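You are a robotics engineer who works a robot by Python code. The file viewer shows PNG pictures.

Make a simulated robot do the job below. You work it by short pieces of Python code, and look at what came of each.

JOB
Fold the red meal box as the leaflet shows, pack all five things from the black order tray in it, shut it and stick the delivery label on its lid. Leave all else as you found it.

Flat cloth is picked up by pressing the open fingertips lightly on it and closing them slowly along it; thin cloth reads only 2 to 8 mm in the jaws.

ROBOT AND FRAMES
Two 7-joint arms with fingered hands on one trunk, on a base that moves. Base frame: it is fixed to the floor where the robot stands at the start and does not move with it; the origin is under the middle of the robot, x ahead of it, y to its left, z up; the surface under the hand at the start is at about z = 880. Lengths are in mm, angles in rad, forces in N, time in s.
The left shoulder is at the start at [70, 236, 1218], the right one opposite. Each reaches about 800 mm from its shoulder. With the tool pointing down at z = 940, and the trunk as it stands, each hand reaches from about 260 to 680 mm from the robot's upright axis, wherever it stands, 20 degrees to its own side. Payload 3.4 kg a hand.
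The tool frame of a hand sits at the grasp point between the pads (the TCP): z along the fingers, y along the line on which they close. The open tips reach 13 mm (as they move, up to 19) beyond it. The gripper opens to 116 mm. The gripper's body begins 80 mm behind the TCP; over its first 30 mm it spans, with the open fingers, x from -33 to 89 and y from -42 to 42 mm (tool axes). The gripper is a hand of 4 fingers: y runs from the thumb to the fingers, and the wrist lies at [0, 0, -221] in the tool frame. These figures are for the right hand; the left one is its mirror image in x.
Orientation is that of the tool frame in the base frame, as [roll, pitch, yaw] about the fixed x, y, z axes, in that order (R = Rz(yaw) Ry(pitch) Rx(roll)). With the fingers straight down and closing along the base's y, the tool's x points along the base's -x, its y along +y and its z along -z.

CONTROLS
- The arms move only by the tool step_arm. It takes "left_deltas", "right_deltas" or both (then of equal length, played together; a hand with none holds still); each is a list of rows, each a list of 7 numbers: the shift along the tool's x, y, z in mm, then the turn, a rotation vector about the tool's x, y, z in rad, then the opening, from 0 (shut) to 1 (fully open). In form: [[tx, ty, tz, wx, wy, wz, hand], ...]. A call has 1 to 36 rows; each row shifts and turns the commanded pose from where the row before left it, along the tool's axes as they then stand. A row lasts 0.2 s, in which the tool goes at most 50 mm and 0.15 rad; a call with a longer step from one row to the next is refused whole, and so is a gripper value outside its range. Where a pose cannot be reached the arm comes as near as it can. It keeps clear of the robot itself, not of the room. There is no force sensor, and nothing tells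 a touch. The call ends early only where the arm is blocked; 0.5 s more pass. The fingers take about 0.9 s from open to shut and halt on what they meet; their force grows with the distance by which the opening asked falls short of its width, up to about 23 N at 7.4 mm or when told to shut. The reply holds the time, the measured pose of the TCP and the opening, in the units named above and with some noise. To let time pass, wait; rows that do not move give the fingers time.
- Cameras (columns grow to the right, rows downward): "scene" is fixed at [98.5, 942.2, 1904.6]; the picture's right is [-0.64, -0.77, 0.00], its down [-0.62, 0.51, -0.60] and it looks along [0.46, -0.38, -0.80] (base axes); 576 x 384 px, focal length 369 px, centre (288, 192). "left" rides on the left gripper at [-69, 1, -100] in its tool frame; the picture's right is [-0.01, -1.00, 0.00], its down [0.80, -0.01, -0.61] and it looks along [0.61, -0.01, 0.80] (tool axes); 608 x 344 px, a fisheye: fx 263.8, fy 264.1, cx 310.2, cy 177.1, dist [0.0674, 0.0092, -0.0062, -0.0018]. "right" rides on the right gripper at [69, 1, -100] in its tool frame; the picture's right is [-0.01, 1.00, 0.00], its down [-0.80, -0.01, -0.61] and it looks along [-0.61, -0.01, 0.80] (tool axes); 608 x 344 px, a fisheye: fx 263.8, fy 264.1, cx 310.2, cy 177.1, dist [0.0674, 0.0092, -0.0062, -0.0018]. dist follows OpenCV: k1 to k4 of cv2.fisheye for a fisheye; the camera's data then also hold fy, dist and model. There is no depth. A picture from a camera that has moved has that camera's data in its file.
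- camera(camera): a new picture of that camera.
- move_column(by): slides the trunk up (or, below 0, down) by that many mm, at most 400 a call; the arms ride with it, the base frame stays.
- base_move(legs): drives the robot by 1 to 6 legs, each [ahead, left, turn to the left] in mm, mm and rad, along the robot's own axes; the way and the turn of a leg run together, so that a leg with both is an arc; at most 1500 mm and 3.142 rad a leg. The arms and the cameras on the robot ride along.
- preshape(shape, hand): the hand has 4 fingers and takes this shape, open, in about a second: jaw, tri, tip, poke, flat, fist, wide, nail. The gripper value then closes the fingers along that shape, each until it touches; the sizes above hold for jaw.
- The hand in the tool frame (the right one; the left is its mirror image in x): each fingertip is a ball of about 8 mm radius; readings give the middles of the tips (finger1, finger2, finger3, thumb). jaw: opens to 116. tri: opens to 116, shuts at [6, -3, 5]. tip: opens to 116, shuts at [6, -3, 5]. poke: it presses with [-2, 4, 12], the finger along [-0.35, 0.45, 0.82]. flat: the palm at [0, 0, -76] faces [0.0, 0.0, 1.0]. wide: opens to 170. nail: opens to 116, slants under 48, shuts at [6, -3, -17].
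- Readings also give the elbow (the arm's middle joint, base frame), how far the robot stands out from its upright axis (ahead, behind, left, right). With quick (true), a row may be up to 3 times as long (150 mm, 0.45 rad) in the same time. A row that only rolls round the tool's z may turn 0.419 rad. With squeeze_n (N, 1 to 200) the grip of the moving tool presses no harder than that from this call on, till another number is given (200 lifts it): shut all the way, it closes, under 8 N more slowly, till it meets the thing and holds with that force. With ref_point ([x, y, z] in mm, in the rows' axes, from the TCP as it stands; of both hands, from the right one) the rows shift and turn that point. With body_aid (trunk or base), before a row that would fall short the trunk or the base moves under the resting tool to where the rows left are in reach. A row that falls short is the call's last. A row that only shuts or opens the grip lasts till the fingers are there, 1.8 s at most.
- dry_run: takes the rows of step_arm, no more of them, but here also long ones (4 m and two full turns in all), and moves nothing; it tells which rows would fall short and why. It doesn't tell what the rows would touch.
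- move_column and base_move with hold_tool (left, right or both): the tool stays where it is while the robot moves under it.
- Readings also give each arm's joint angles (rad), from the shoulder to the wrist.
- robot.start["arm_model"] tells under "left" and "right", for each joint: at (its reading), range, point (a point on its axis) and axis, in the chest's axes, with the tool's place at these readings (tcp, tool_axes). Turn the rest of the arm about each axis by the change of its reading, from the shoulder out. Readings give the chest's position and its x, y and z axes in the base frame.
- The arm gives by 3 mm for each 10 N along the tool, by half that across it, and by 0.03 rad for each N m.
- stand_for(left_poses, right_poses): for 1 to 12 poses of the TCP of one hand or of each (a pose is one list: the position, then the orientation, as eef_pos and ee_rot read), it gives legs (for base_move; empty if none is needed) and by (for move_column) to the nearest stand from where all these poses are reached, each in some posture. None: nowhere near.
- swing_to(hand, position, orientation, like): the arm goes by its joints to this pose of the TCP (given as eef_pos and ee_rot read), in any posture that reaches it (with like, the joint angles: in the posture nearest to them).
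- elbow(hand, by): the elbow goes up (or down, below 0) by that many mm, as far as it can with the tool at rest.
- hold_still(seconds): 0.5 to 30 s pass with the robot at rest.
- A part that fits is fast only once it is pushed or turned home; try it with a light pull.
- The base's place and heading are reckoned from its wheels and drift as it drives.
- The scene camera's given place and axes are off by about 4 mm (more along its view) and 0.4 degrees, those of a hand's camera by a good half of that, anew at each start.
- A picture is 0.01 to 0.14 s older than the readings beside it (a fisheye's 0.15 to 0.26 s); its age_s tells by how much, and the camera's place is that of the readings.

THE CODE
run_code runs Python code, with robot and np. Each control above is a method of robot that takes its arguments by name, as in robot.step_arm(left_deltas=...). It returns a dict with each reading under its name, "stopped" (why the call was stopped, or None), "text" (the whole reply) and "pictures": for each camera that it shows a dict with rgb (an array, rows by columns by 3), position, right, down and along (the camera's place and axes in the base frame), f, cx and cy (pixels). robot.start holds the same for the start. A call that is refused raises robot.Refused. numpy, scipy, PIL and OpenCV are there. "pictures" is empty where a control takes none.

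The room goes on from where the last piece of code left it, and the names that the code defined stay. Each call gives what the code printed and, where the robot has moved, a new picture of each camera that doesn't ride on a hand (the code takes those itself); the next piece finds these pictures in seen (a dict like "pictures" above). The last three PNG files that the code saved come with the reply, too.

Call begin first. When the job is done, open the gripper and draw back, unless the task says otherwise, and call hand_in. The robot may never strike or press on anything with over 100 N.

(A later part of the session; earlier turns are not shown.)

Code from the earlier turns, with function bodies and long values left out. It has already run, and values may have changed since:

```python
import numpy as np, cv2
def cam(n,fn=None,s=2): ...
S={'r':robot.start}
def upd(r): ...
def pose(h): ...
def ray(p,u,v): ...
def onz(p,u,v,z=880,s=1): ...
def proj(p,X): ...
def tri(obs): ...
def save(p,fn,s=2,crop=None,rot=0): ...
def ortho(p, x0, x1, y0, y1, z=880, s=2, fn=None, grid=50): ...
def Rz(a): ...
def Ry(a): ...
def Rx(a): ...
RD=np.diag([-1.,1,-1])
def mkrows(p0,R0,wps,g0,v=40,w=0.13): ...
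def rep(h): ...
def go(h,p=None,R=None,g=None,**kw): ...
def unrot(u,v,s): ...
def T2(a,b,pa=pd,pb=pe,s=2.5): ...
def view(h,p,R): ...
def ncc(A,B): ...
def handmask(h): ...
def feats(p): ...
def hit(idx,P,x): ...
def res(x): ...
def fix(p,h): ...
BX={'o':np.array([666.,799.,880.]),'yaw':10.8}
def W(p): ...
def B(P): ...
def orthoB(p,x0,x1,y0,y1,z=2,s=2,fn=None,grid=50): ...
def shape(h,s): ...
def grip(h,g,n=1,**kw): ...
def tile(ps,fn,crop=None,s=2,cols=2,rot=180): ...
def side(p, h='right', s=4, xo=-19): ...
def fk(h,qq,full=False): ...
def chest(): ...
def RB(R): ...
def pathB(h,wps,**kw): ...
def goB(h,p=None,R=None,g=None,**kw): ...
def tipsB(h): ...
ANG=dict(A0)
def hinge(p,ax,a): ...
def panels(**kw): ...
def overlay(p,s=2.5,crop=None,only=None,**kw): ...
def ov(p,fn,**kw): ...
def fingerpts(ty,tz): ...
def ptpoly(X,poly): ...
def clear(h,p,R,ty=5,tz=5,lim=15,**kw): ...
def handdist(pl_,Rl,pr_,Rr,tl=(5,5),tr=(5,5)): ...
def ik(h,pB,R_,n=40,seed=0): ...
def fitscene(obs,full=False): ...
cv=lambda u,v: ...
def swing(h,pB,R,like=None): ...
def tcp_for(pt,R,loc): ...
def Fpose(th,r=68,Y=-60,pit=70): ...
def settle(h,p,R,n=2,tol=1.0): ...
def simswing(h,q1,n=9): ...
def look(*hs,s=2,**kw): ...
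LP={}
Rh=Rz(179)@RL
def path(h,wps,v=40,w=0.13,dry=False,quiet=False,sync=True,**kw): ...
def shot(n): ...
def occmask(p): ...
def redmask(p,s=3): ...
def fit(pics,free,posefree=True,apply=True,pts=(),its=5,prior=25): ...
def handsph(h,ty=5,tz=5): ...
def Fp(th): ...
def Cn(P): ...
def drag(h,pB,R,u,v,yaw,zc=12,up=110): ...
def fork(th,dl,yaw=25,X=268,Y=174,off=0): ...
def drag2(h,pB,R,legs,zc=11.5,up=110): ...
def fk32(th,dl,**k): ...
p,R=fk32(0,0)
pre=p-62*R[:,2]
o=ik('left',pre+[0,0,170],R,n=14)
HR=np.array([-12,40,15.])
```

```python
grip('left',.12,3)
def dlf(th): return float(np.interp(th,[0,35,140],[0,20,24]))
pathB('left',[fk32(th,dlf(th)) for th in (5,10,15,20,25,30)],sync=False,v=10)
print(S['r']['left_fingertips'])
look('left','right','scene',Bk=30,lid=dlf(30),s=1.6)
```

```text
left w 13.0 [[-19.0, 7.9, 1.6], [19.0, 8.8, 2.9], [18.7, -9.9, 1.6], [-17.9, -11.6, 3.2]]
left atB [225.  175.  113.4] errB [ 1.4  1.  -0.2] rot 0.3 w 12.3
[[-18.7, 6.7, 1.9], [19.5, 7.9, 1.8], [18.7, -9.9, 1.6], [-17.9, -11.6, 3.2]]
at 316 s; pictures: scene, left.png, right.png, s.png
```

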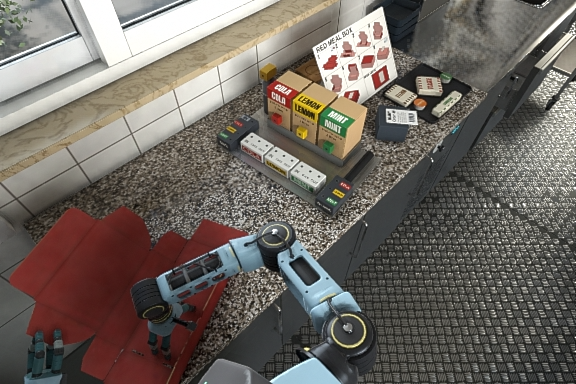

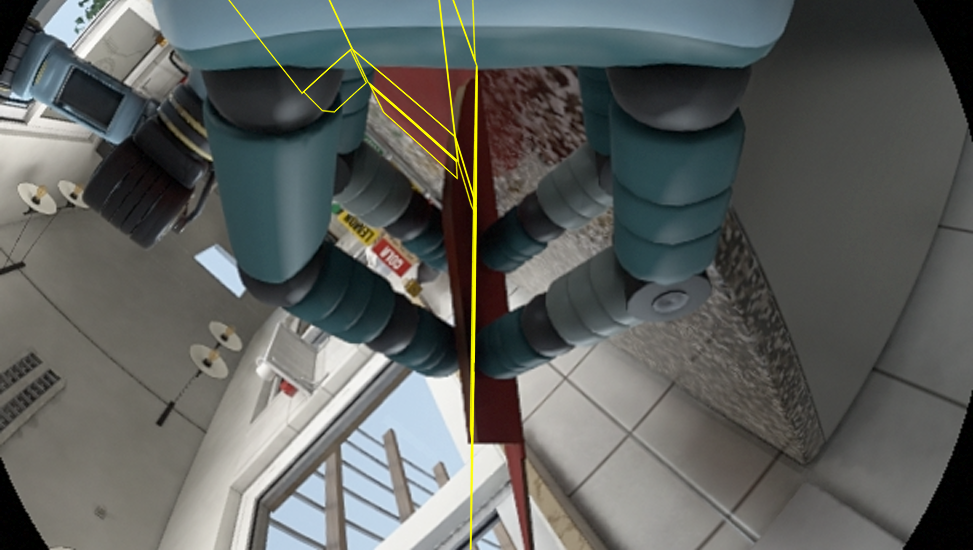

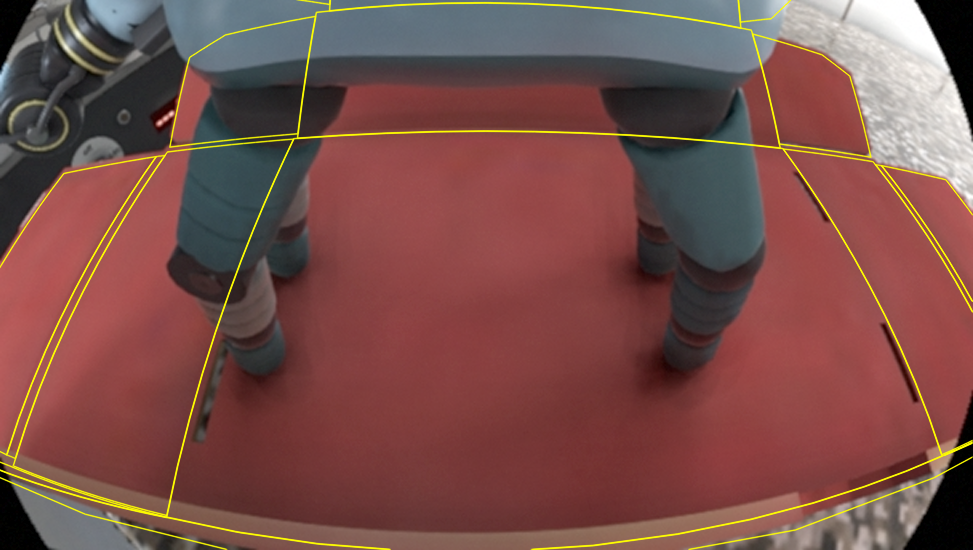

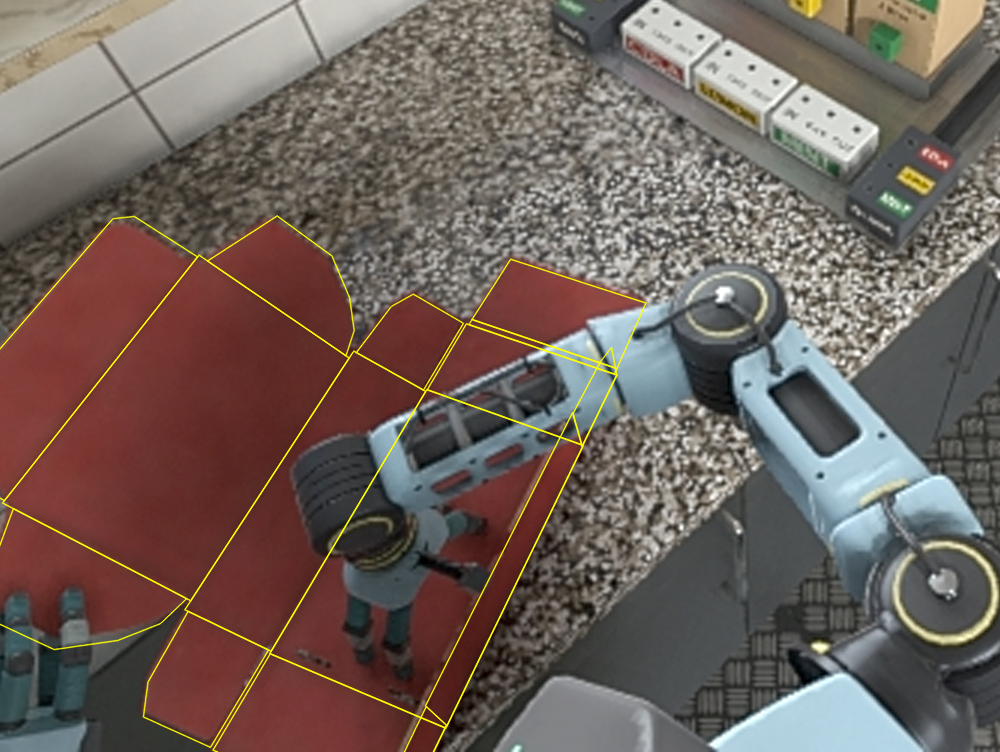

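```python
def dlf(th): return float(np.interp(th,[0,30,45,140],[0,17,18,20]))
pathB('left',[fk32(th,dlf(th)) for th in range(35,81,5)],sync=False,v=10)
print(S['r']['left_fingertips']); rep('left')
ANG.update(Bk=79,lid=16,DL=12)
pics=[shot(n) for n in('right','scene')]; fit(pics,['Bk','lid','T','DR'],its=6)
look('left','scene',s=1.6)
```

```text
left atB [ 87.7 175.4 178.8] errB [2.3 1.4 0.9] rot 0.2 w 12.7
[[-19.2, 7.2, 2.3], [19.5, 7.9, 1.8], [19.4, -9.7, 3.0], [-17.9, -11.6, 3.2]]
left [ 542.5 1175.1 1058.8] x [0.37, -0.4, -0.84] y [0.86, 0.49, 0.15] z [0.35, -0.77, 0.52] w 12.7 q [0.7, 1.04, -1.26, 1.63, -2.6, -1.13, -1.14]
fit d [ 1.1 -0.5 -0. ] {'Bk': '82.8±0.5', 'lid': '7.7±0.7', 'T': '1.3±1.1', 'DR': '-2.0±0.8'} n [82, 134] med 0.57
at 321 s; pictures: scene, left.png, s.png
```

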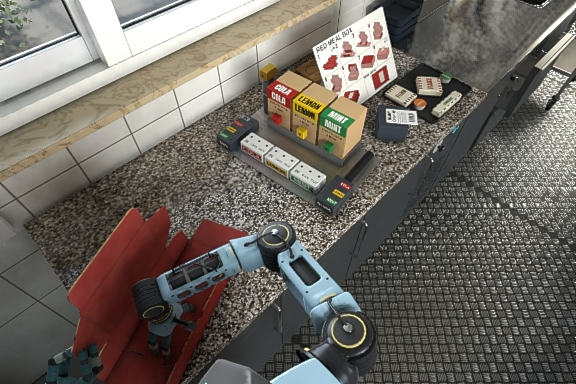

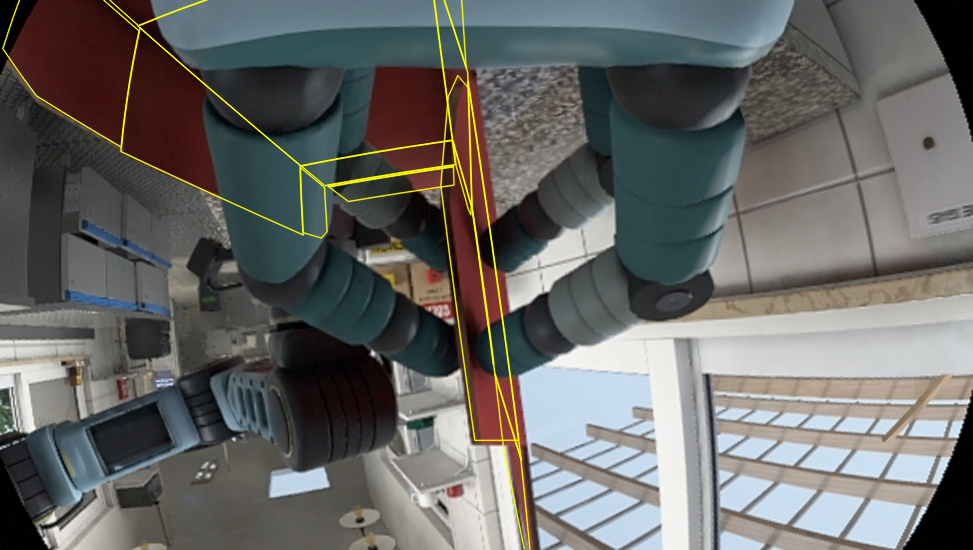

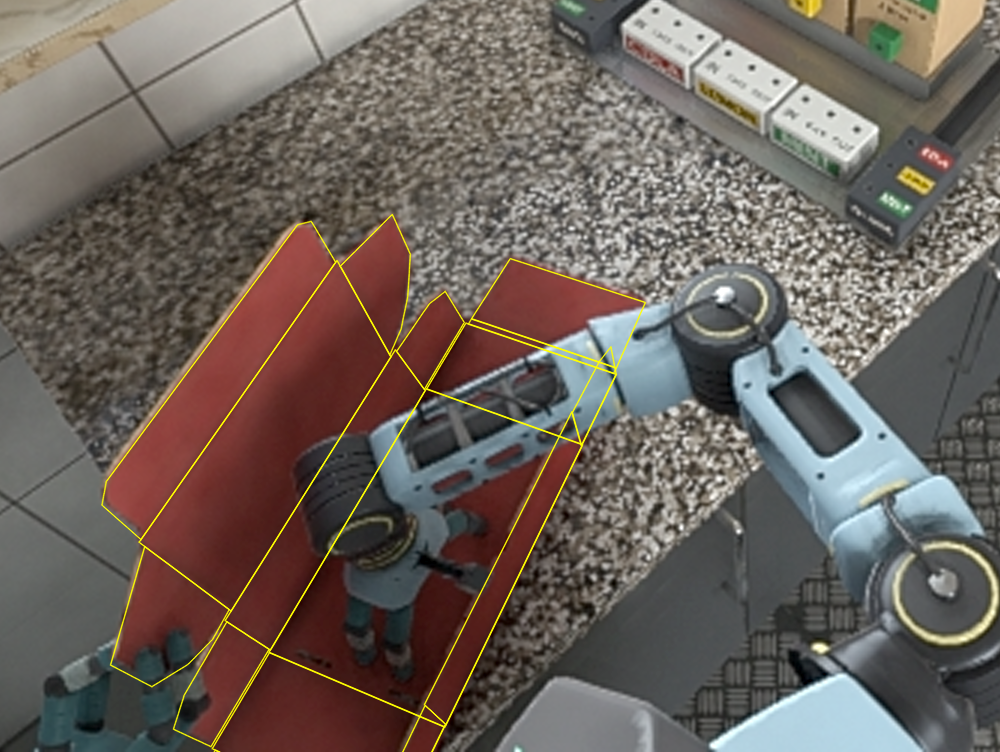

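```python
ANG.update(T=0,DR=0,DL=0)
pathB('left',[fk32(th,dl) for th,dl in ((74,16),(67,12),(60,8),(54,5),(49,2))],sync=False,v=12)
goB('right',[-12,40,40],sync=False,v=15,quiet=True)
pathB('right',[([-12,20,130],RD),([-10,-200,130],Rz(45)@RD),([0,-269,100],Rz(90)@RD)])
ANG.update(Bk=49,lid=2)
pics=[shot(n) for n in('right','scene')]; fit(pics,['Bk','lid'],its=6)
Rh=Rz(90)@RD
goB('right',[0,-269,28],Rh,quiet=True); settle('right',[0,-269,28],Rh); goB('right',[0,-269,10],sync=False,v=8)
print(B(S['r']['right_elbow']))
def dlf(th): return float(np.interp(th,[49,60,80,140],[2,8,15,15]))
for th in (100,120,130,135):
    print(th,clear('left',*fk32(th,dlf(th)),9,3,Bk=th,lid=8,DL=12,lim=25),'|',clear('right',[0,-269,15],Rh,66,5,Bk=th,lid=8,lim=30))
pathB('left',[fk32(th,dlf(th)) for th in range(55,136,10)],sync=False,dry=True)
look('right',s=1.6)
```

```text
left atB [202.4 173.8 139.6] errB [ 0.8 -0.2  1.1] rot 0.5 w 13.2
Traceback (most recent call last):
  File "code49", line 5, in <module>
    pathB('right',[([-12,20,130],RD),([-10,-200,130],Rz(45)@RD),([0,-269,100],Rz(90)@RD)])
    ~~~~~^^^^^^^^^^^^^^^^^^^^^^^^^^^^^^^^^^^^^^^^^^^^^^^^^^^^^^^^^^^^^^^^^^^^^^^^^^^^^^^^^
  File "code22", line 18, in pathB
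    return path(h,[tuple([None if w[0] is None else W(w[0]),None if len(w)<2 or w[1] is None else RB(w[1])]+list(w[2:])) for w in wps],**kw)
  File "code37", line 12, in path
    if not d.startswith('every') and not kw.get('body_aid'): raise RuntimeError('not run (chunk %d): '%i+d[:400])
                                                             ^^^^^^^^^^^^^^^^^^^^^^^^^^^^^^^^^^^^^^^^^^^^^^^^^^^^
RuntimeError: not run (chunk 0): right hand would fall short: row 17 (row 17: joint 7 at its end (1 is at the shoulder); short by 11.0 mm and 0.105 rad; another posture of the arm reaches the last pose; with body_aid the robot looks for a place from which the rows are in reach)
at 325 s; pictures: scene
```

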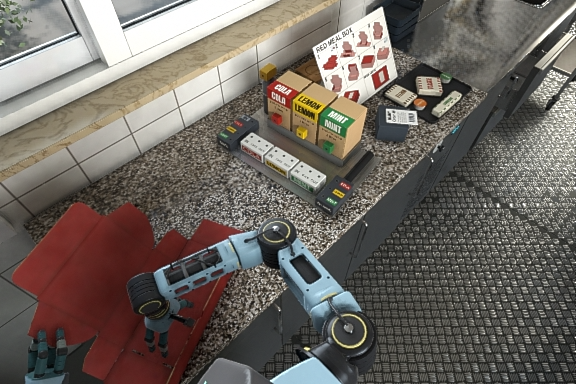

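```python
Rh=Rz(76)@RD; HY=-259
pathB('right',[([-12,20,130],RD),([-10,-200,130],Rz(45)@RD),([0,HY,100],Rh)])
ANG.update(Bk=49,lid=2)
pics=[shot(n) for n in('right','scene')]; fit(pics,['Bk','lid'],its=6)
goB('right',[0,HY,28],Rh,quiet=True); settle('right',[0,HY,28],Rh); goB('right',[0,HY,10.5],sync=False,v=8)
print(B(S['r']['right_elbow']))
def dlf(th): return float(np.interp(th,[49,60,80,140],[2,8,15,15]))
for th in (100,120,130,135):
    print(th,clear('left',*fk32(th,dlf(th)),9,3,Bk=th,lid=8,DL=12,lim=25),'|',clear('right',[0,HY,15],Rh,66,5,Bk=th,lid=8,lim=30))
pathB('left',[fk32(th,dlf(th)) for th in range(55,136,10)],sync=False,dry=True)
look('right',s=1.6)
```

```text
right atB [  -2.  -262.3  101.3] errB [-2.  -3.3  1.3] rot 0.3 w 115.4
fit d [-1.9 -3.7  0.1] {'Bk': '44.5±0.9', 'lid': '6.7±1.4'} n [67, 235] med 0.67
right atB [   1.  -256.1   13.4] errB [1.  2.9 2.9] rot 0.3 w 115.7
[-304.1 -222.7  264.1]
100 DL -2t | FR 21t, R 6t, R1 2t, R2 0t, DR 17c, counter 2t
120 DL -2t | FR 21t, BR 29f, R 6t, R1 2t, R2 0t, DR 0c, counter 2t
130 FL 19f, DL -2t | FR 21t, R 6t, R1 2t, R2 0t, DR 20c, counter 2t
135 FL 6f, DL -2t | FR 21t, R 6t, R1 2t, R2 0t, DR 25b, counter 2t
every row is in reach
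at 333 s; pictures: scene, right.png
```

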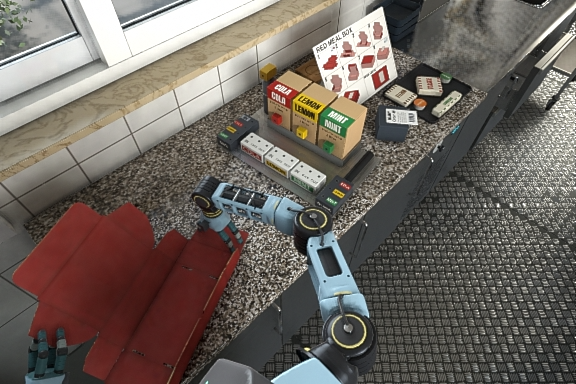

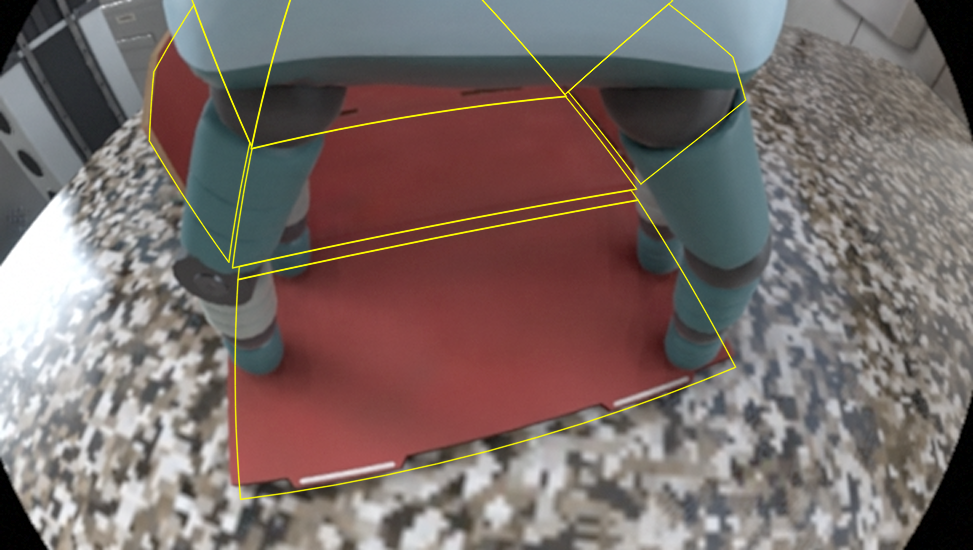

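```python
BX['o']=W([1.9,3.7,0]);BX['yaw']-=.1
fit([LP['right']],[],apply=False)
pathB('left',[fk32(th,dlf(th)) for th in (50,55,60,65,70,75,80,85,90,95,100,105,110)],sync=False,v=10)
ANG.update(Bk=112,lid=8,DL=12)
pics=[shot(n) for n in('right','left')]; fit(pics,['Bk'],apply=False)
look('right','scene',s=1.6)
```

```text
fit d [-0.5 -0.  -0.7] {} n [24] med 0.56
left atB [  2.8 172.9 159.6] errB [ 0.6 -1.1  2.1] rot 0.4 w 12.8
fit d [-5.6 -1.4  0.8] {'Bk': '109.1±0.1'} n [24, 61] med 0.91
at 340 s; pictures: scene, right.png, s.png
```

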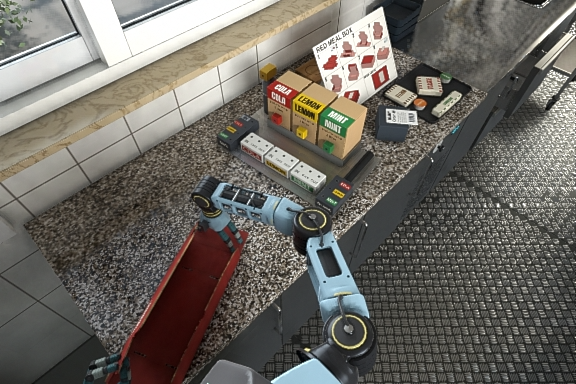

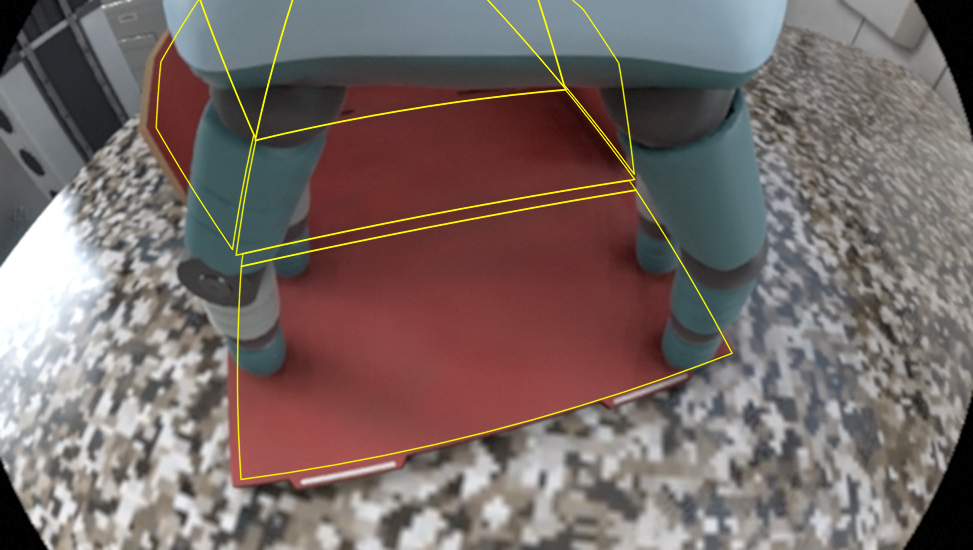

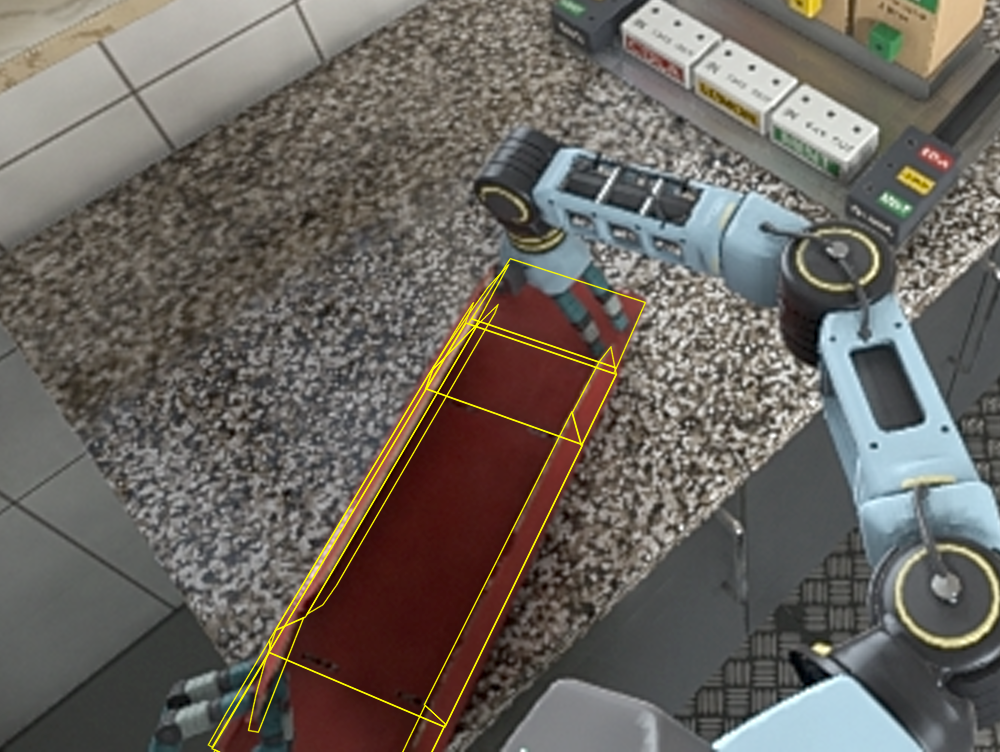

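```python
save(LP['scene'],'a.png',6,(80,190,270,384))
look('left',s=2); print(S['r']['right_eef_pos'],B(pose('right')[0]))
fit([LP['scene'],LP['left']],['Bk','lid','DL','DR','T'],apply=False,its=7)
```

```text
[682.8, 753.6, 893.7] [  -0.2 -259.8   13.7]
fit d [-6.3 -3.   0.8] {'Bk': '106.6±0.2', 'lid': '11.2±0.3', 'DL': '2.8±0.2', 'DR': '-0.5±0.8', 'T': '-7.2±0.6'} n [148, 105] med 0.41
at 340 s; pictures: a.png, left.png
```

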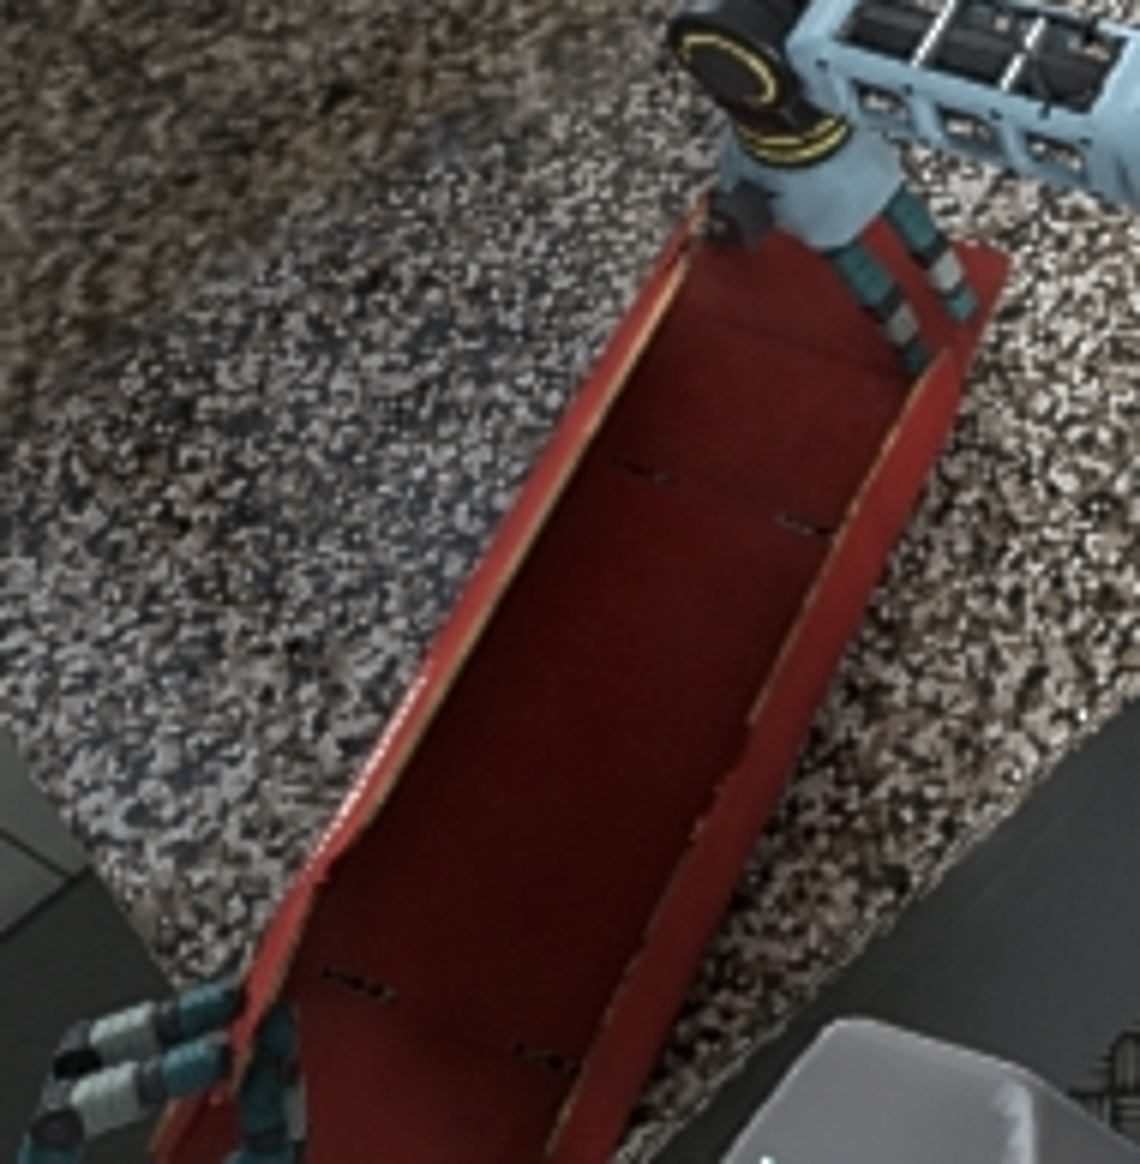

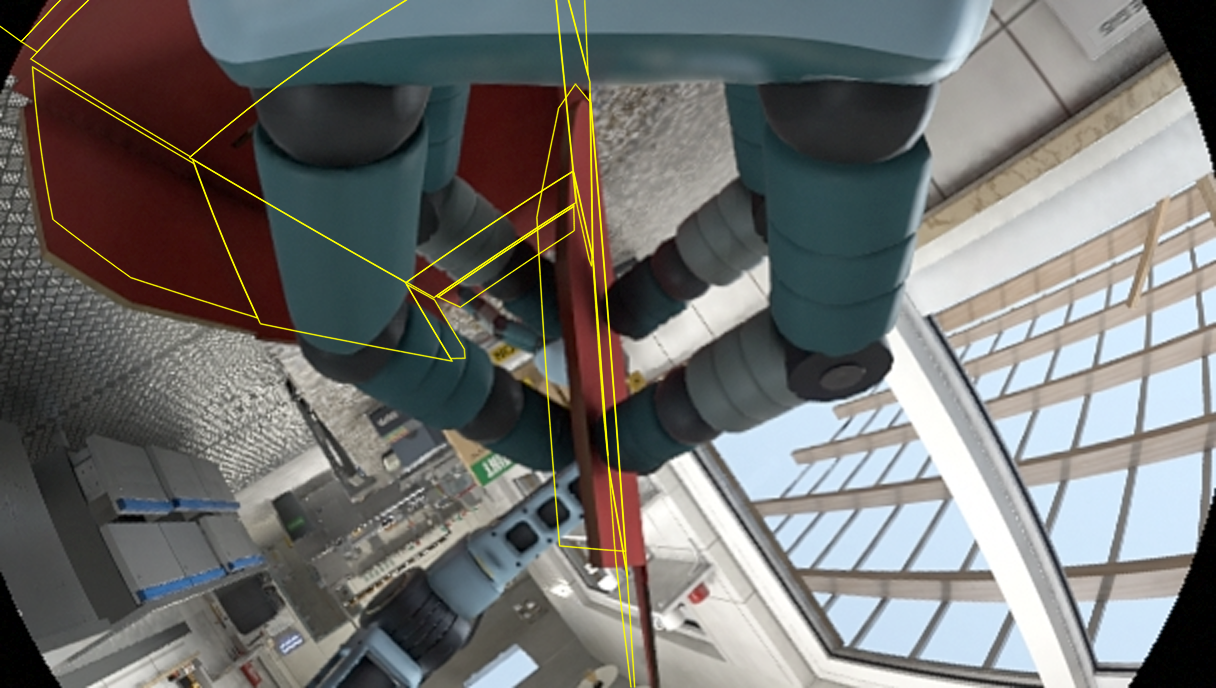

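```python
pathB('left',[fk32(th,15) for th in (115,120,125)],sync=False,v=8)
ANG.update(Bk=122,lid=11,DL=3)
sc=shot('scene'); l=shot('left'); r_=shot('right')
fit([sc,l,r_],['Bk','lid','DL','DR','T'],apply=False,its=7)
save(sc,'a.png',5,(80,190,270,384)); look('left',s=1.6)
```

```text
left atB [-36.1 172.4 132.8] errB [-0.6 -1.6  2.4] rot 0.4 w 12.9
fit d [-5.2 -1.6  0.7] {'Bk': '121.9±0.2', 'lid': '11.5±0.4', 'DL': '2.7±0.2', 'DR': '0.0±25.0', 'T': '-1.1±0.8'} n [120, 64, 24] med 0.89
at 341 s; pictures: scene, a.png, left.png
```

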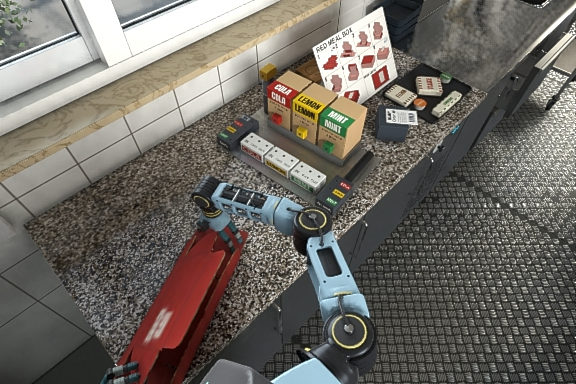

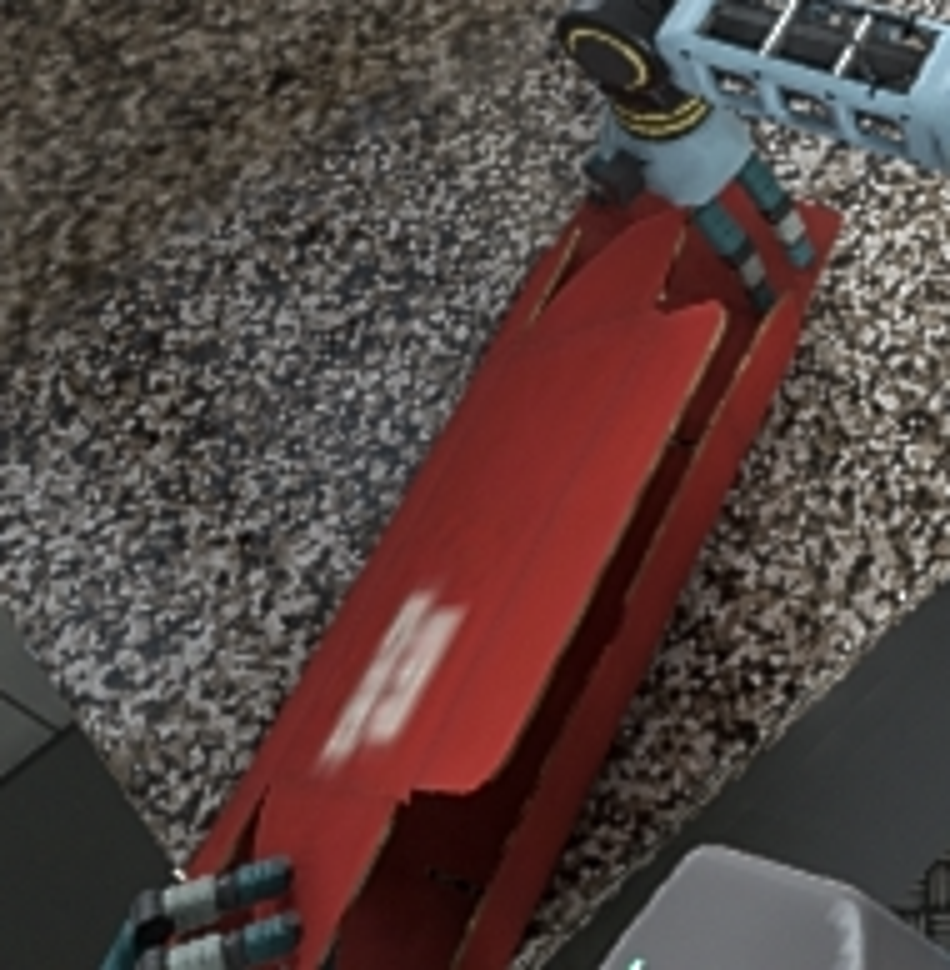

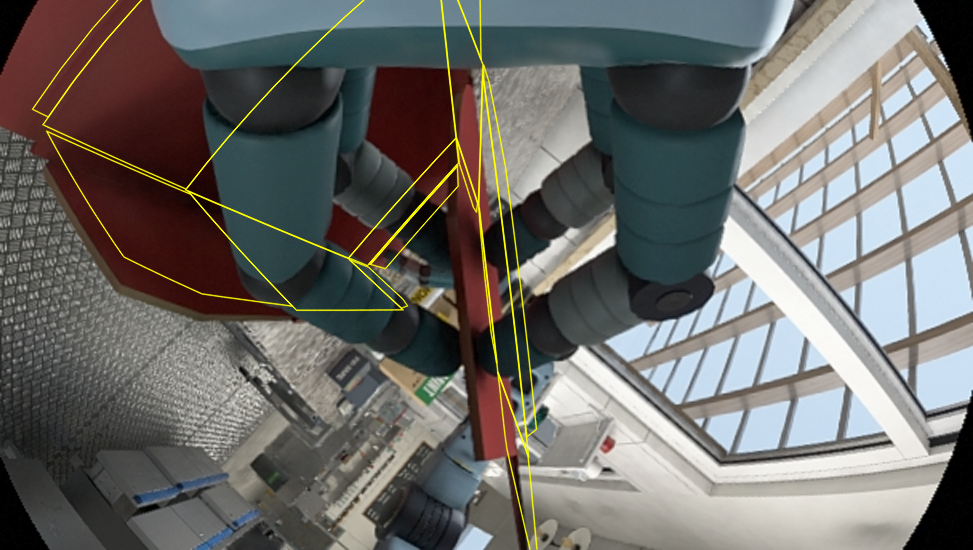

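```python
pathB('left',[fk32(th,15) for th in (129,133,137)],sync=False,v=7)
ANG.update(Bk=134,lid=11,DL=3)
sc=shot('scene'); l=shot('left'); r_=shot('right')
fit([sc,l,r_],['Bk','lid','DL','T'],apply=False,its=7)
pathB('left',[fk32(th,dl) for th,dl in ((130,13),(122,11),(114,9),(106,6),(99,4),(93,3))],sync=False,v=10)
grip('left',.6)
ANG.update(Bk=90,lid=2,DL=0)
upd(robot.hold_still(seconds=1))
sc=shot('scene'); l=shot('left'); r_=shot('right')
fit([sc,l,r_],['Bk','lid','DL','T'],apply=False,its=7)
look('left','scene',s=1.6)
```

```text
left atB [-60.3 174.2 103.7] errB [-0.5  0.2  1.5] rot 0.7 w 13.5
fit d [-4.5 -1.5  0.8] {'Bk': '131.3±0.7', 'lid': '9.8±0.9', 'DL': '9.8±1.6', 'T': '21.0±6.1'} n [116, 48, 23] med 0.81
left atB [ 72.8 174.8 179.7] errB [0.9 0.8 0.1] rot 0.3 w 12.4
left w 69.8 [[-18.7, 42.8, 3.6], [19.4, 41.9, 4.8], [18.9, -43.3, 4.8], [-18.4, -43.7, 5.6]]
fit d [-6.  -1.5  0.8] {'Bk': '89.2±0.3', 'lid': '3.5±0.4', 'DL': '4.1±0.3', 'T': '2.2±0.5'} n [165, 82, 23] med 0.51
at 350 s; pictures: scene, left.png, s.png
```

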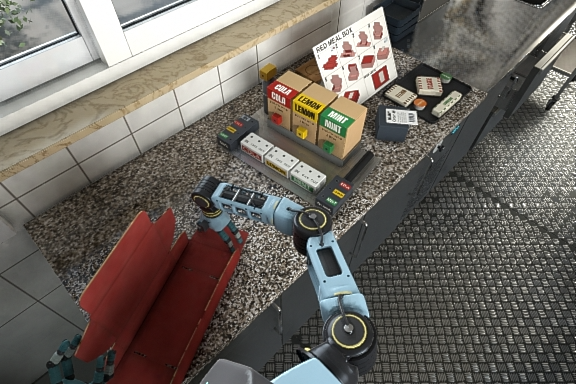

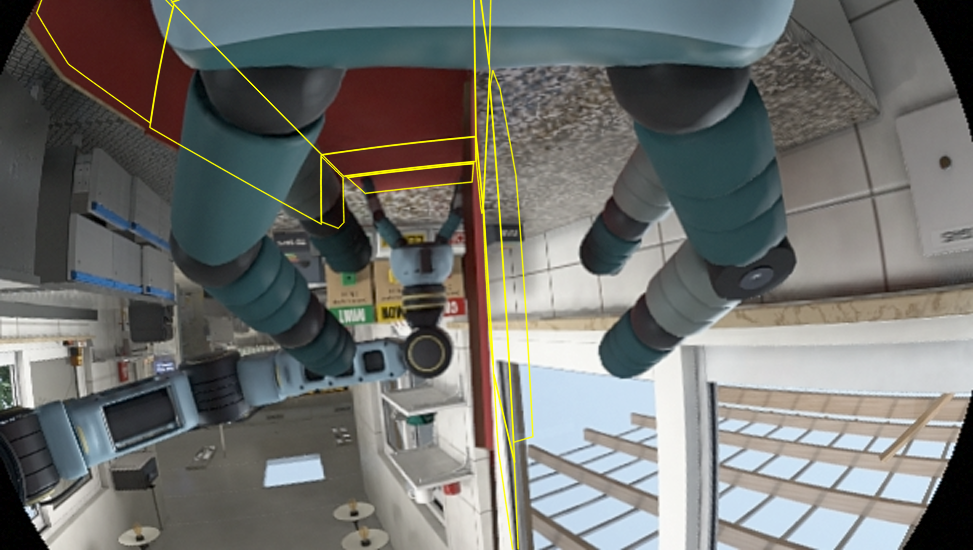

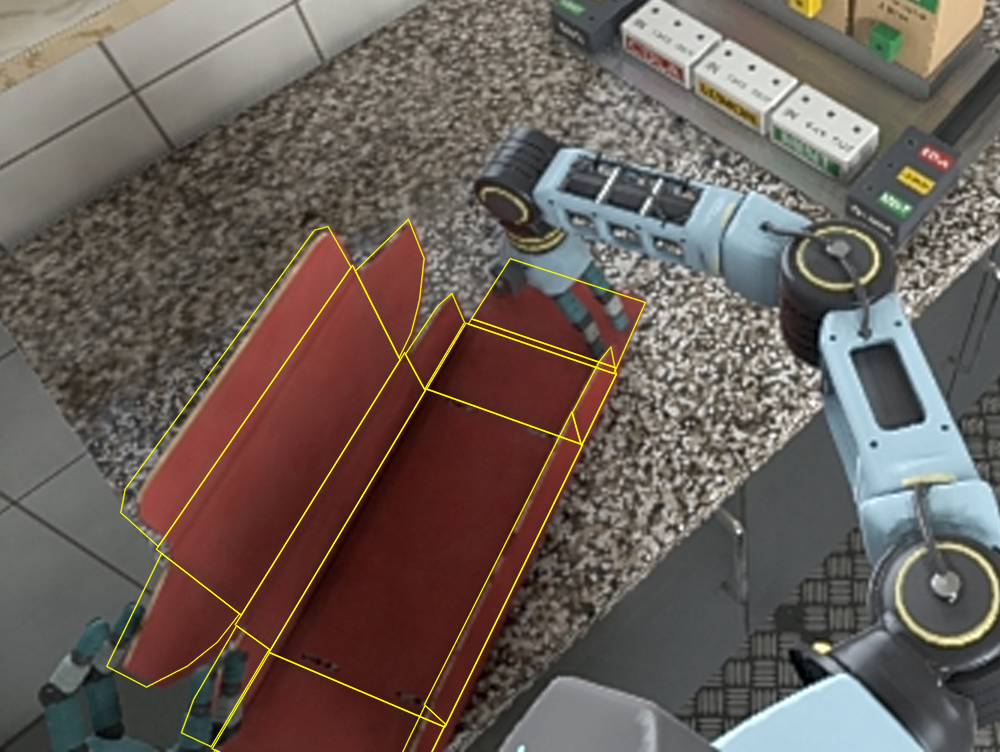

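```python
fit([sc,l,r_],['Bk','lid','DL','T'],its=7)
grip('left',.13,3)
pathB('left',[fk32(th,dl) for th,dl in ((90,1),(84,-3),(78,-8),(73,-13))],sync=False,v=10)
keep=dict(ANG);ANG.update(Bk=73,lid=-8,DL=-3); fit([shot('scene'),shot('left'),r_],['Bk','lid','DL','T'],apply=False,its=7);ANG.update(keep)
pathB('left',[fk32(th,dl) for th,dl in ((80,-6),(87,0))],sync=False,v=10)
grip('left',.6); upd(robot.hold_still(seconds=1))
fit([shot('scene'),shot('left'),r_],['Bk','lid','DL','T'],its=7)
look('left','scene',s=1.6)
```

```text
fit d [-6.  -1.5  0.8] {'Bk': '89.2±0.3', 'lid': '3.5±0.4', 'DL': '4.1±0.3', 'T': '2.2±0.5'} n [165, 82, 23] med 0.51
left w 13.2 [[-19.6, 15.0, 4.9], [19.2, 15.4, 5.0], [19.4, -15.4, 4.8], [-17.7, -15.8, 4.5]]
left atB [160.6 174.9 163. ] errB [ 1.1  0.9 -0.5] rot 0.6 w 14.5
fit d [ 0.9 -0.3  0.2] {'Bk': '67.2±0.2', 'lid': '-0.4±0.3', 'DL': '0.8±0.3', 'T': '-0.8±0.4'} n [206, 198, 23] med 0.50
left atB [ 98.  172.8 180.2] errB [ 2.1 -1.2  0.1] rot 0.6 w 13.8
left w 70.3 [[-19.0, 42.8, 5.4], [18.9, 42.4, 4.8], [18.6, -43.0, 5.5], [-17.8, -41.4, 5.6]]
fit d [-1.1 -0.7  0.8] {'Bk': '86.2±0.2', 'lid': '-1.6±0.3', 'DL': '0.1±0.2', 'T': '0.2±0.3'} n [158, 260, 23] med 0.44
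at 358 s; pictures: scene, left.png, s.png
```

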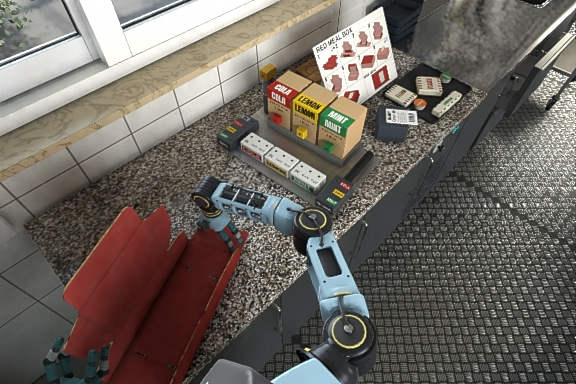

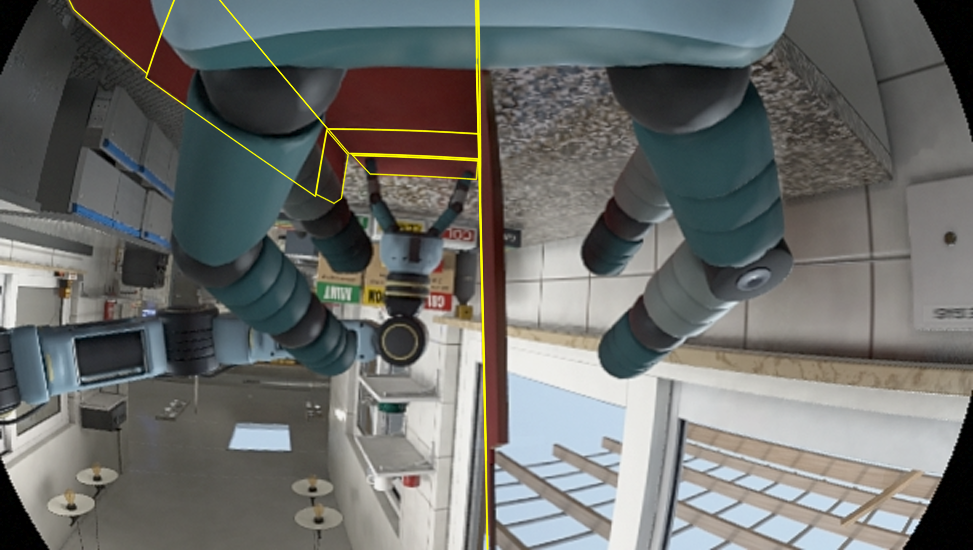

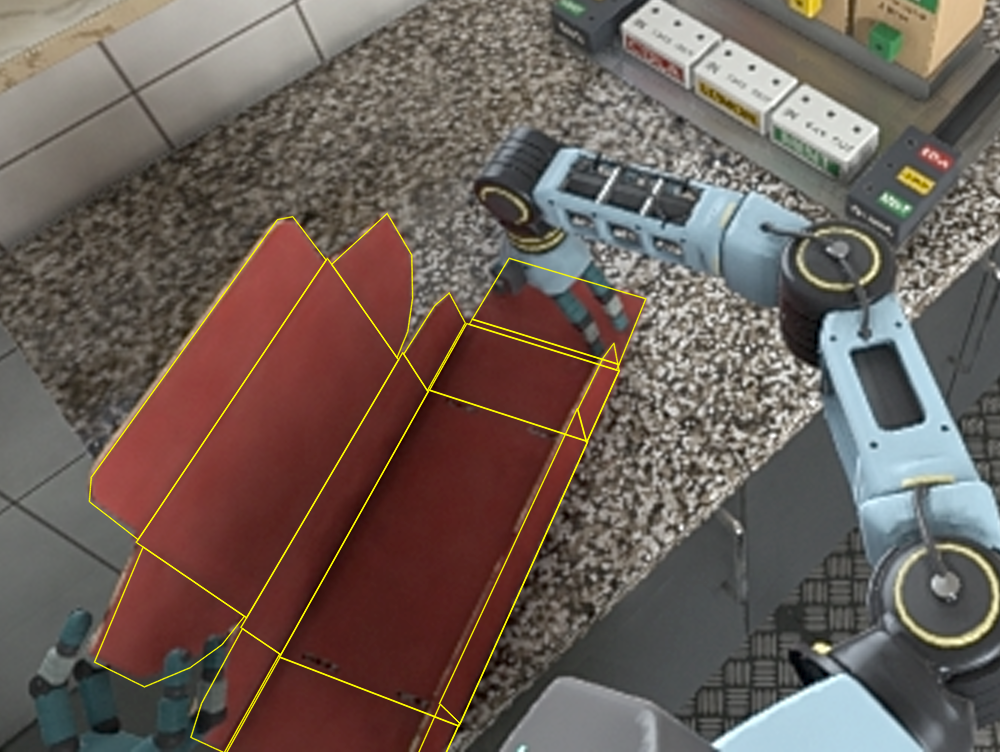

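```python
p,R=pose('left'); path('left',[(p-75*R[:,2],None)],v=25)
goB('right',[0,HY,40],sync=False,v=15,quiet=True)
Rh=Rz(60)@RD
pathB('right',[([0,HY,125],Rz(76)@RD),([0,-50,125],Rh)],quiet=True)
goB('right',[0,-50,28],Rh,quiet=True); settle('right',[0,-50,28],Rh); goB('right',[0,-50,11.5],sync=False,v=8)
def sideR(h,s,yaw,tilt,camup=True):
    # tool pointing inward (-s*Y), turned by yaw toward +X, tilted from vertical; closing axis level
    y,t=np.radians(yaw),np.radians(tilt); d=np.array([np.sin(y),-s*np.cos(y),0]); z=d*np.sin(t)+np.array([0,0,-np.cos(t)]); up=d*np.cos(t)+np.array([0,0,np.sin(t)])
    x=up*(1 if h=='right' else -1)*(1 if camup else -1); return np.stack([x,np.cross(z,x),z],1)
def earpose(h,s,e,al,r=66,tilt=66,hz=50,y0=30,y1=8):
    n=('F' if e<0 else 'B')+('L' if s>0 else 'R'); panels(**{n:al}); T=panels.T[n]
    c=(T@np.array([e*(86.5+hz),s*(131+r),.8-11,1]))[:3]; R=sideR(h,s,e*np.interp(al,[20,100],[-y0,y1]),tilt)
    m=1 if h=='right' else -1
    return tcp_for(c,R,[m*19,0,5]),R
for e in(1,-1):
    n='BL' if e>0 else 'FL'
    for al in(-12,0,30,60,90,120,140):
        p,R=earpose('left',1,e,al); print(n,al,p,clear('left',p,R,lim=14,**{n:max(al,0),**({'BL':96} if e<0 else {})}),'hd %.0f'%handdist(p,R,[0,-50,15],Rh,(5,5),(66,5)),Cn(W(p-221*R[:,2])))
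o=ik('left',*earpose('left',1,1,-12),n=10);ik('left',*earpose('left',1,-1,-12),n=10);rep('left')
```

```text
left atB [100.  236.5 142.2] errB [0.2 0.9 1.7] rot 0.1 w 70.4
right atB [  0.4 -50.6  14.3] errB [ 0.4 -0.6  2.8] rot 0.2 w 115.3
BL -12 [120.4 203.9  33.8] BL 8f hd 214 [175.1 231.7 123.6]
BL 0 [106.9 207.6  34.6] BL -4f hd 211 [161.4 229.1 124.5]
BL 30 [ 71.6 204.8  36.9] BL -1t, L 8t, L1 8t, L2 10t, counter 13t hd 197 [114.3 211.1 126.8]
BL 60 [ 40.6 185.6  38.8] BL 1t, L 10t, counter 11t hd 174 [ 45.5 172.9 128.7]
BL 90 [ 23.2 154.3  39.7] BL 2t, L 11t, counter 12t hd 140 [ -2.3 117.9 129.6]
BL 120 [ 25.6 119.7  39.5] floor 10t, BL 0t, L 13t, counter 12t hd 109 [  1.   79.1 129.4]
BL 140 [37.3 99.7 38.7] floor 10t, Bk 11f, BL -1t, counter 11t hd 98 [ 20.5  66.4 128.6]
FL -12 [-118.   203.9   35. ] FL 8f hd 191 [-219.1   35.6  124.9]
FL 0 [-104.5  207.6   35.3] FL -4f, L 13t hd 191 [-208.7   44.9  125.2]
FL 30 [-69.1 204.8  35.9] FL -1t, L 7t, L1 7t, L2 9t, counter 10t hd 181 [-165.9   71.7  125.8]
FL 60 [-38.1 185.6  36.4] FL 1t, L 7t, counter 9t hd 161 [-93.9 103.5 126.3]
FL 90 [-20.7 154.3  36.6] FL 2t, L 8t, counter 9t hd 132 [-21.1 108.5 126.5]
FL 120 [-23.  119.7  36.6] floor 8t, FL 0t, BL -1f, L 10t, counter 9t hd 97 [  7.8  82.5 126.5]
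FL 140 [-34.8  99.7  36.4] floor 7t, F 10f, FL -1t, BL -4f, counter 9t hd 76 [  6.2  59.3 126.2]
  margin 0.55 [0.54, 0.75, -0.53, 1.3, 2.03, -1.46, 0.03] elbowB [-35.6 541.3 148.8]
  margin 0.24 [1.36, 0.97, -1.89, 1.3, -0.25, 1.13, 2.76] elbowB [ 17.2 552.3 269.6]
  margin 0.08 [1.71, -0.11, 2.49, 1.3, -1.51, -1.81, -1.15] elbowB [  9.2 306.2 330.4]
  margin 0.00 [1.74, 0.78, -2.55, 1.3, -2.86, -1.14, -0.69] elbowB [ 35.5 511.2 326.1]
left [ 511.6 1229.1 1020.9] x [0.22, -0.48, -0.85] y [0.86, 0.51, -0.06] z [0.46, -0.71, 0.53] w 70.4 q [1.01, 1.17, -1.83, 1.65, -2.3, -1.36, -1.19]
at 367 s; pictures: scene
```

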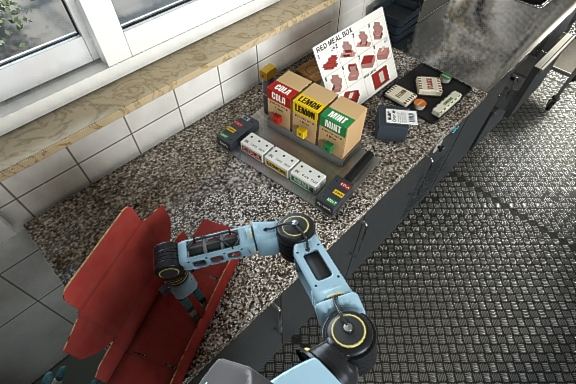

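```python
goB('left',[70,320,290],None,0)
Rs=sideR('left',1,-25,60)
o=ik('left',[90,300,190],Rs,n=12); rep('left')
def simswing(h,q1,n=9):
    q0=np.array(S['r'][h+'_joint angles']);c0,Rc=chest()
    for f in np.linspace(0,1,n):
        t,Rt,pts=fk(h,q0+(np.array(q1)-q0)*f,True);tB=B(c0+Rc@t);RtB=Rz(BX['yaw']).T@Rc@Rt
        print('   tcp',tB,'C',Cn(c0+Rc@t),'wristC',Cn(c0+Rc@pts[5]),'elbC',Cn(c0+Rc@pts[3]),clear(h,tB,RtB,lim=60))
simswing('left',o[0][1])
```

```text
left atB [ 67.7 320.2 289.8] errB [-2.3  0.2 -0.2] rot 0.2 w 0.0
  margin 0.50 [0.26, 1.17, -0.03, 1.81, 2.23, -1.5, 0.4] elbowB [-68.9 642.3 217. ]
  margin 0.32 [-0.35, 2.21, -0.12, 1.81, 0.19, 1.17, 2.68] elbowB [-58.7 602.7 454.3]
  margin 0.30 [0.26, 1.11, 0.01, 1.81, -0.96, 1.55, -2.71] elbowB [-68.7 635.1 203.3]
  margin 0.11 [2.37, -0.0, 2.46, 1.81, -1.98, -1.75, -1.15] elbowB [-38.6 365.6 494. ]
left [ 441.2 1282.8 1169.8] x [0.22, -0.48, -0.85] y [0.86, 0.51, -0.06] z [0.46, -0.71, 0.53] w 0.0 q [1.15, 1.77, -1.68, 2.14, -2.39, -1.21, -0.88]
   tcp [ 64.5 319.6 291.5] C [ 61.  108.9 291.5] wristC [-27.3 275.1 174.8] elbC [-281.4  360.4  320. ] 
   tcp [162.  362.3 359.3] C [129.3 190.6 359.3] wristC [  2.6 266.9 194.6] elbC [-259.9  361.5  317.5] 
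   tcp [250.4 429.5 374. ] C [178.5 290.1 374. ] wristC [ 29.1 256.7 214. ] elbC [-240.5  361.   311. ] 
   tcp [312.5 493.6 327.6] C [205.5 375.2 327.6] wristC [ 51.4 247.3 233.2] elbC [-224.   359.2  300.8] 
   tcp [332.9 524.  235.6] C [210.2 411.5 235.6] wristC [ 69.2 241.6 251.6] elbC [-211.   356.4  287.6] 
   tcp [305.1 501.6 136.8] C [195.4 379.1 136.8] wristC [ 82.  242.  268.8] elbC [-202.   352.8  271.9] 
   tcp [238.4 432.4  79.1] C [166.4 287.4  79.1] wristC [ 89.9 250.5 283.5] elbC [-197.4  348.5  254.5] 
   tcp [157.  349.3  96.6] C [130.6 176.7  96.6] wristC [ 92.  268.  294.6] elbC [-197.4  343.7  235.9] 
   tcp [ 90. 300. 190.] C [ 92.6 102.7 190. ] wristC [ 87.7 294.3 300.7] elbC [-202.2  338.4  217. ]
at 369 s; pictures: scene
```

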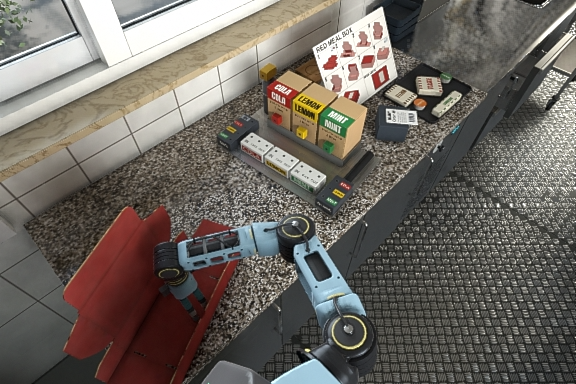

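```python
o=ik('left',[90,290,260],Rs,n=12); q=[x for x in o if x[1][4]>1.2 and x[1][5]<0][0][1]
swing('left',[90,290,260],Rs,q)
p,R=earpose('left',1,1,-14)
wps=[([135,260,150],R),(p-35*R[:,2],R)]
if pathB('left',wps+[earpose('left',1,1,al) for al in range(-14,141,14)],dry=True):
    pathB('left',wps,v=30); settle('left',wps[-1][0],R); print(Cn(S['r']['left_elbow'])); goB('left',p,R,sync=False,v=15)
    look('left','scene',s=1.6)
```

```text
margin 0.45 [0.56, 1.19, -0.16, 1.79, 2.29, -1.55, 0.57] elbowB [-46.5 632.  238.9]
  margin 0.42 [0.56, 1.2, -0.17, 1.79, -0.85, 1.55, -2.58] elbowB [-46.7 632.7 240.2]
  margin 0.17 [-0.21, 2.27, -0.09, 1.79, 0.21, 1.25, 2.84] elbowB [-79.3 601.2 477.6]
  margin 0.11 [2.55, -0.04, 2.46, 1.79, -2.03, -1.81, -0.99] elbowB [-73.8 370.8 527. ]
None
left [ 475.7 1268.3 1140.1] x [-0.05, 0.5, -0.87] y [0.99, 0.11, 0.0] z [0.1, -0.86, -0.5] w 0.0 q [0.57, 1.27, -0.23, 1.81, 2.35, -1.5, 0.52]
every row is in reach
left atB [138.8 231.2  46.7] errB [ 0.3  0.5 -1.2] rot 0.2 w 0.0
[-126.   276.1  160.9]
left atB [119.8 203.4  34.3] errB [-2.7  0.4  0.7] rot 0.2 w 0.0
at 379 s; pictures: scene, left.png, s.png
```

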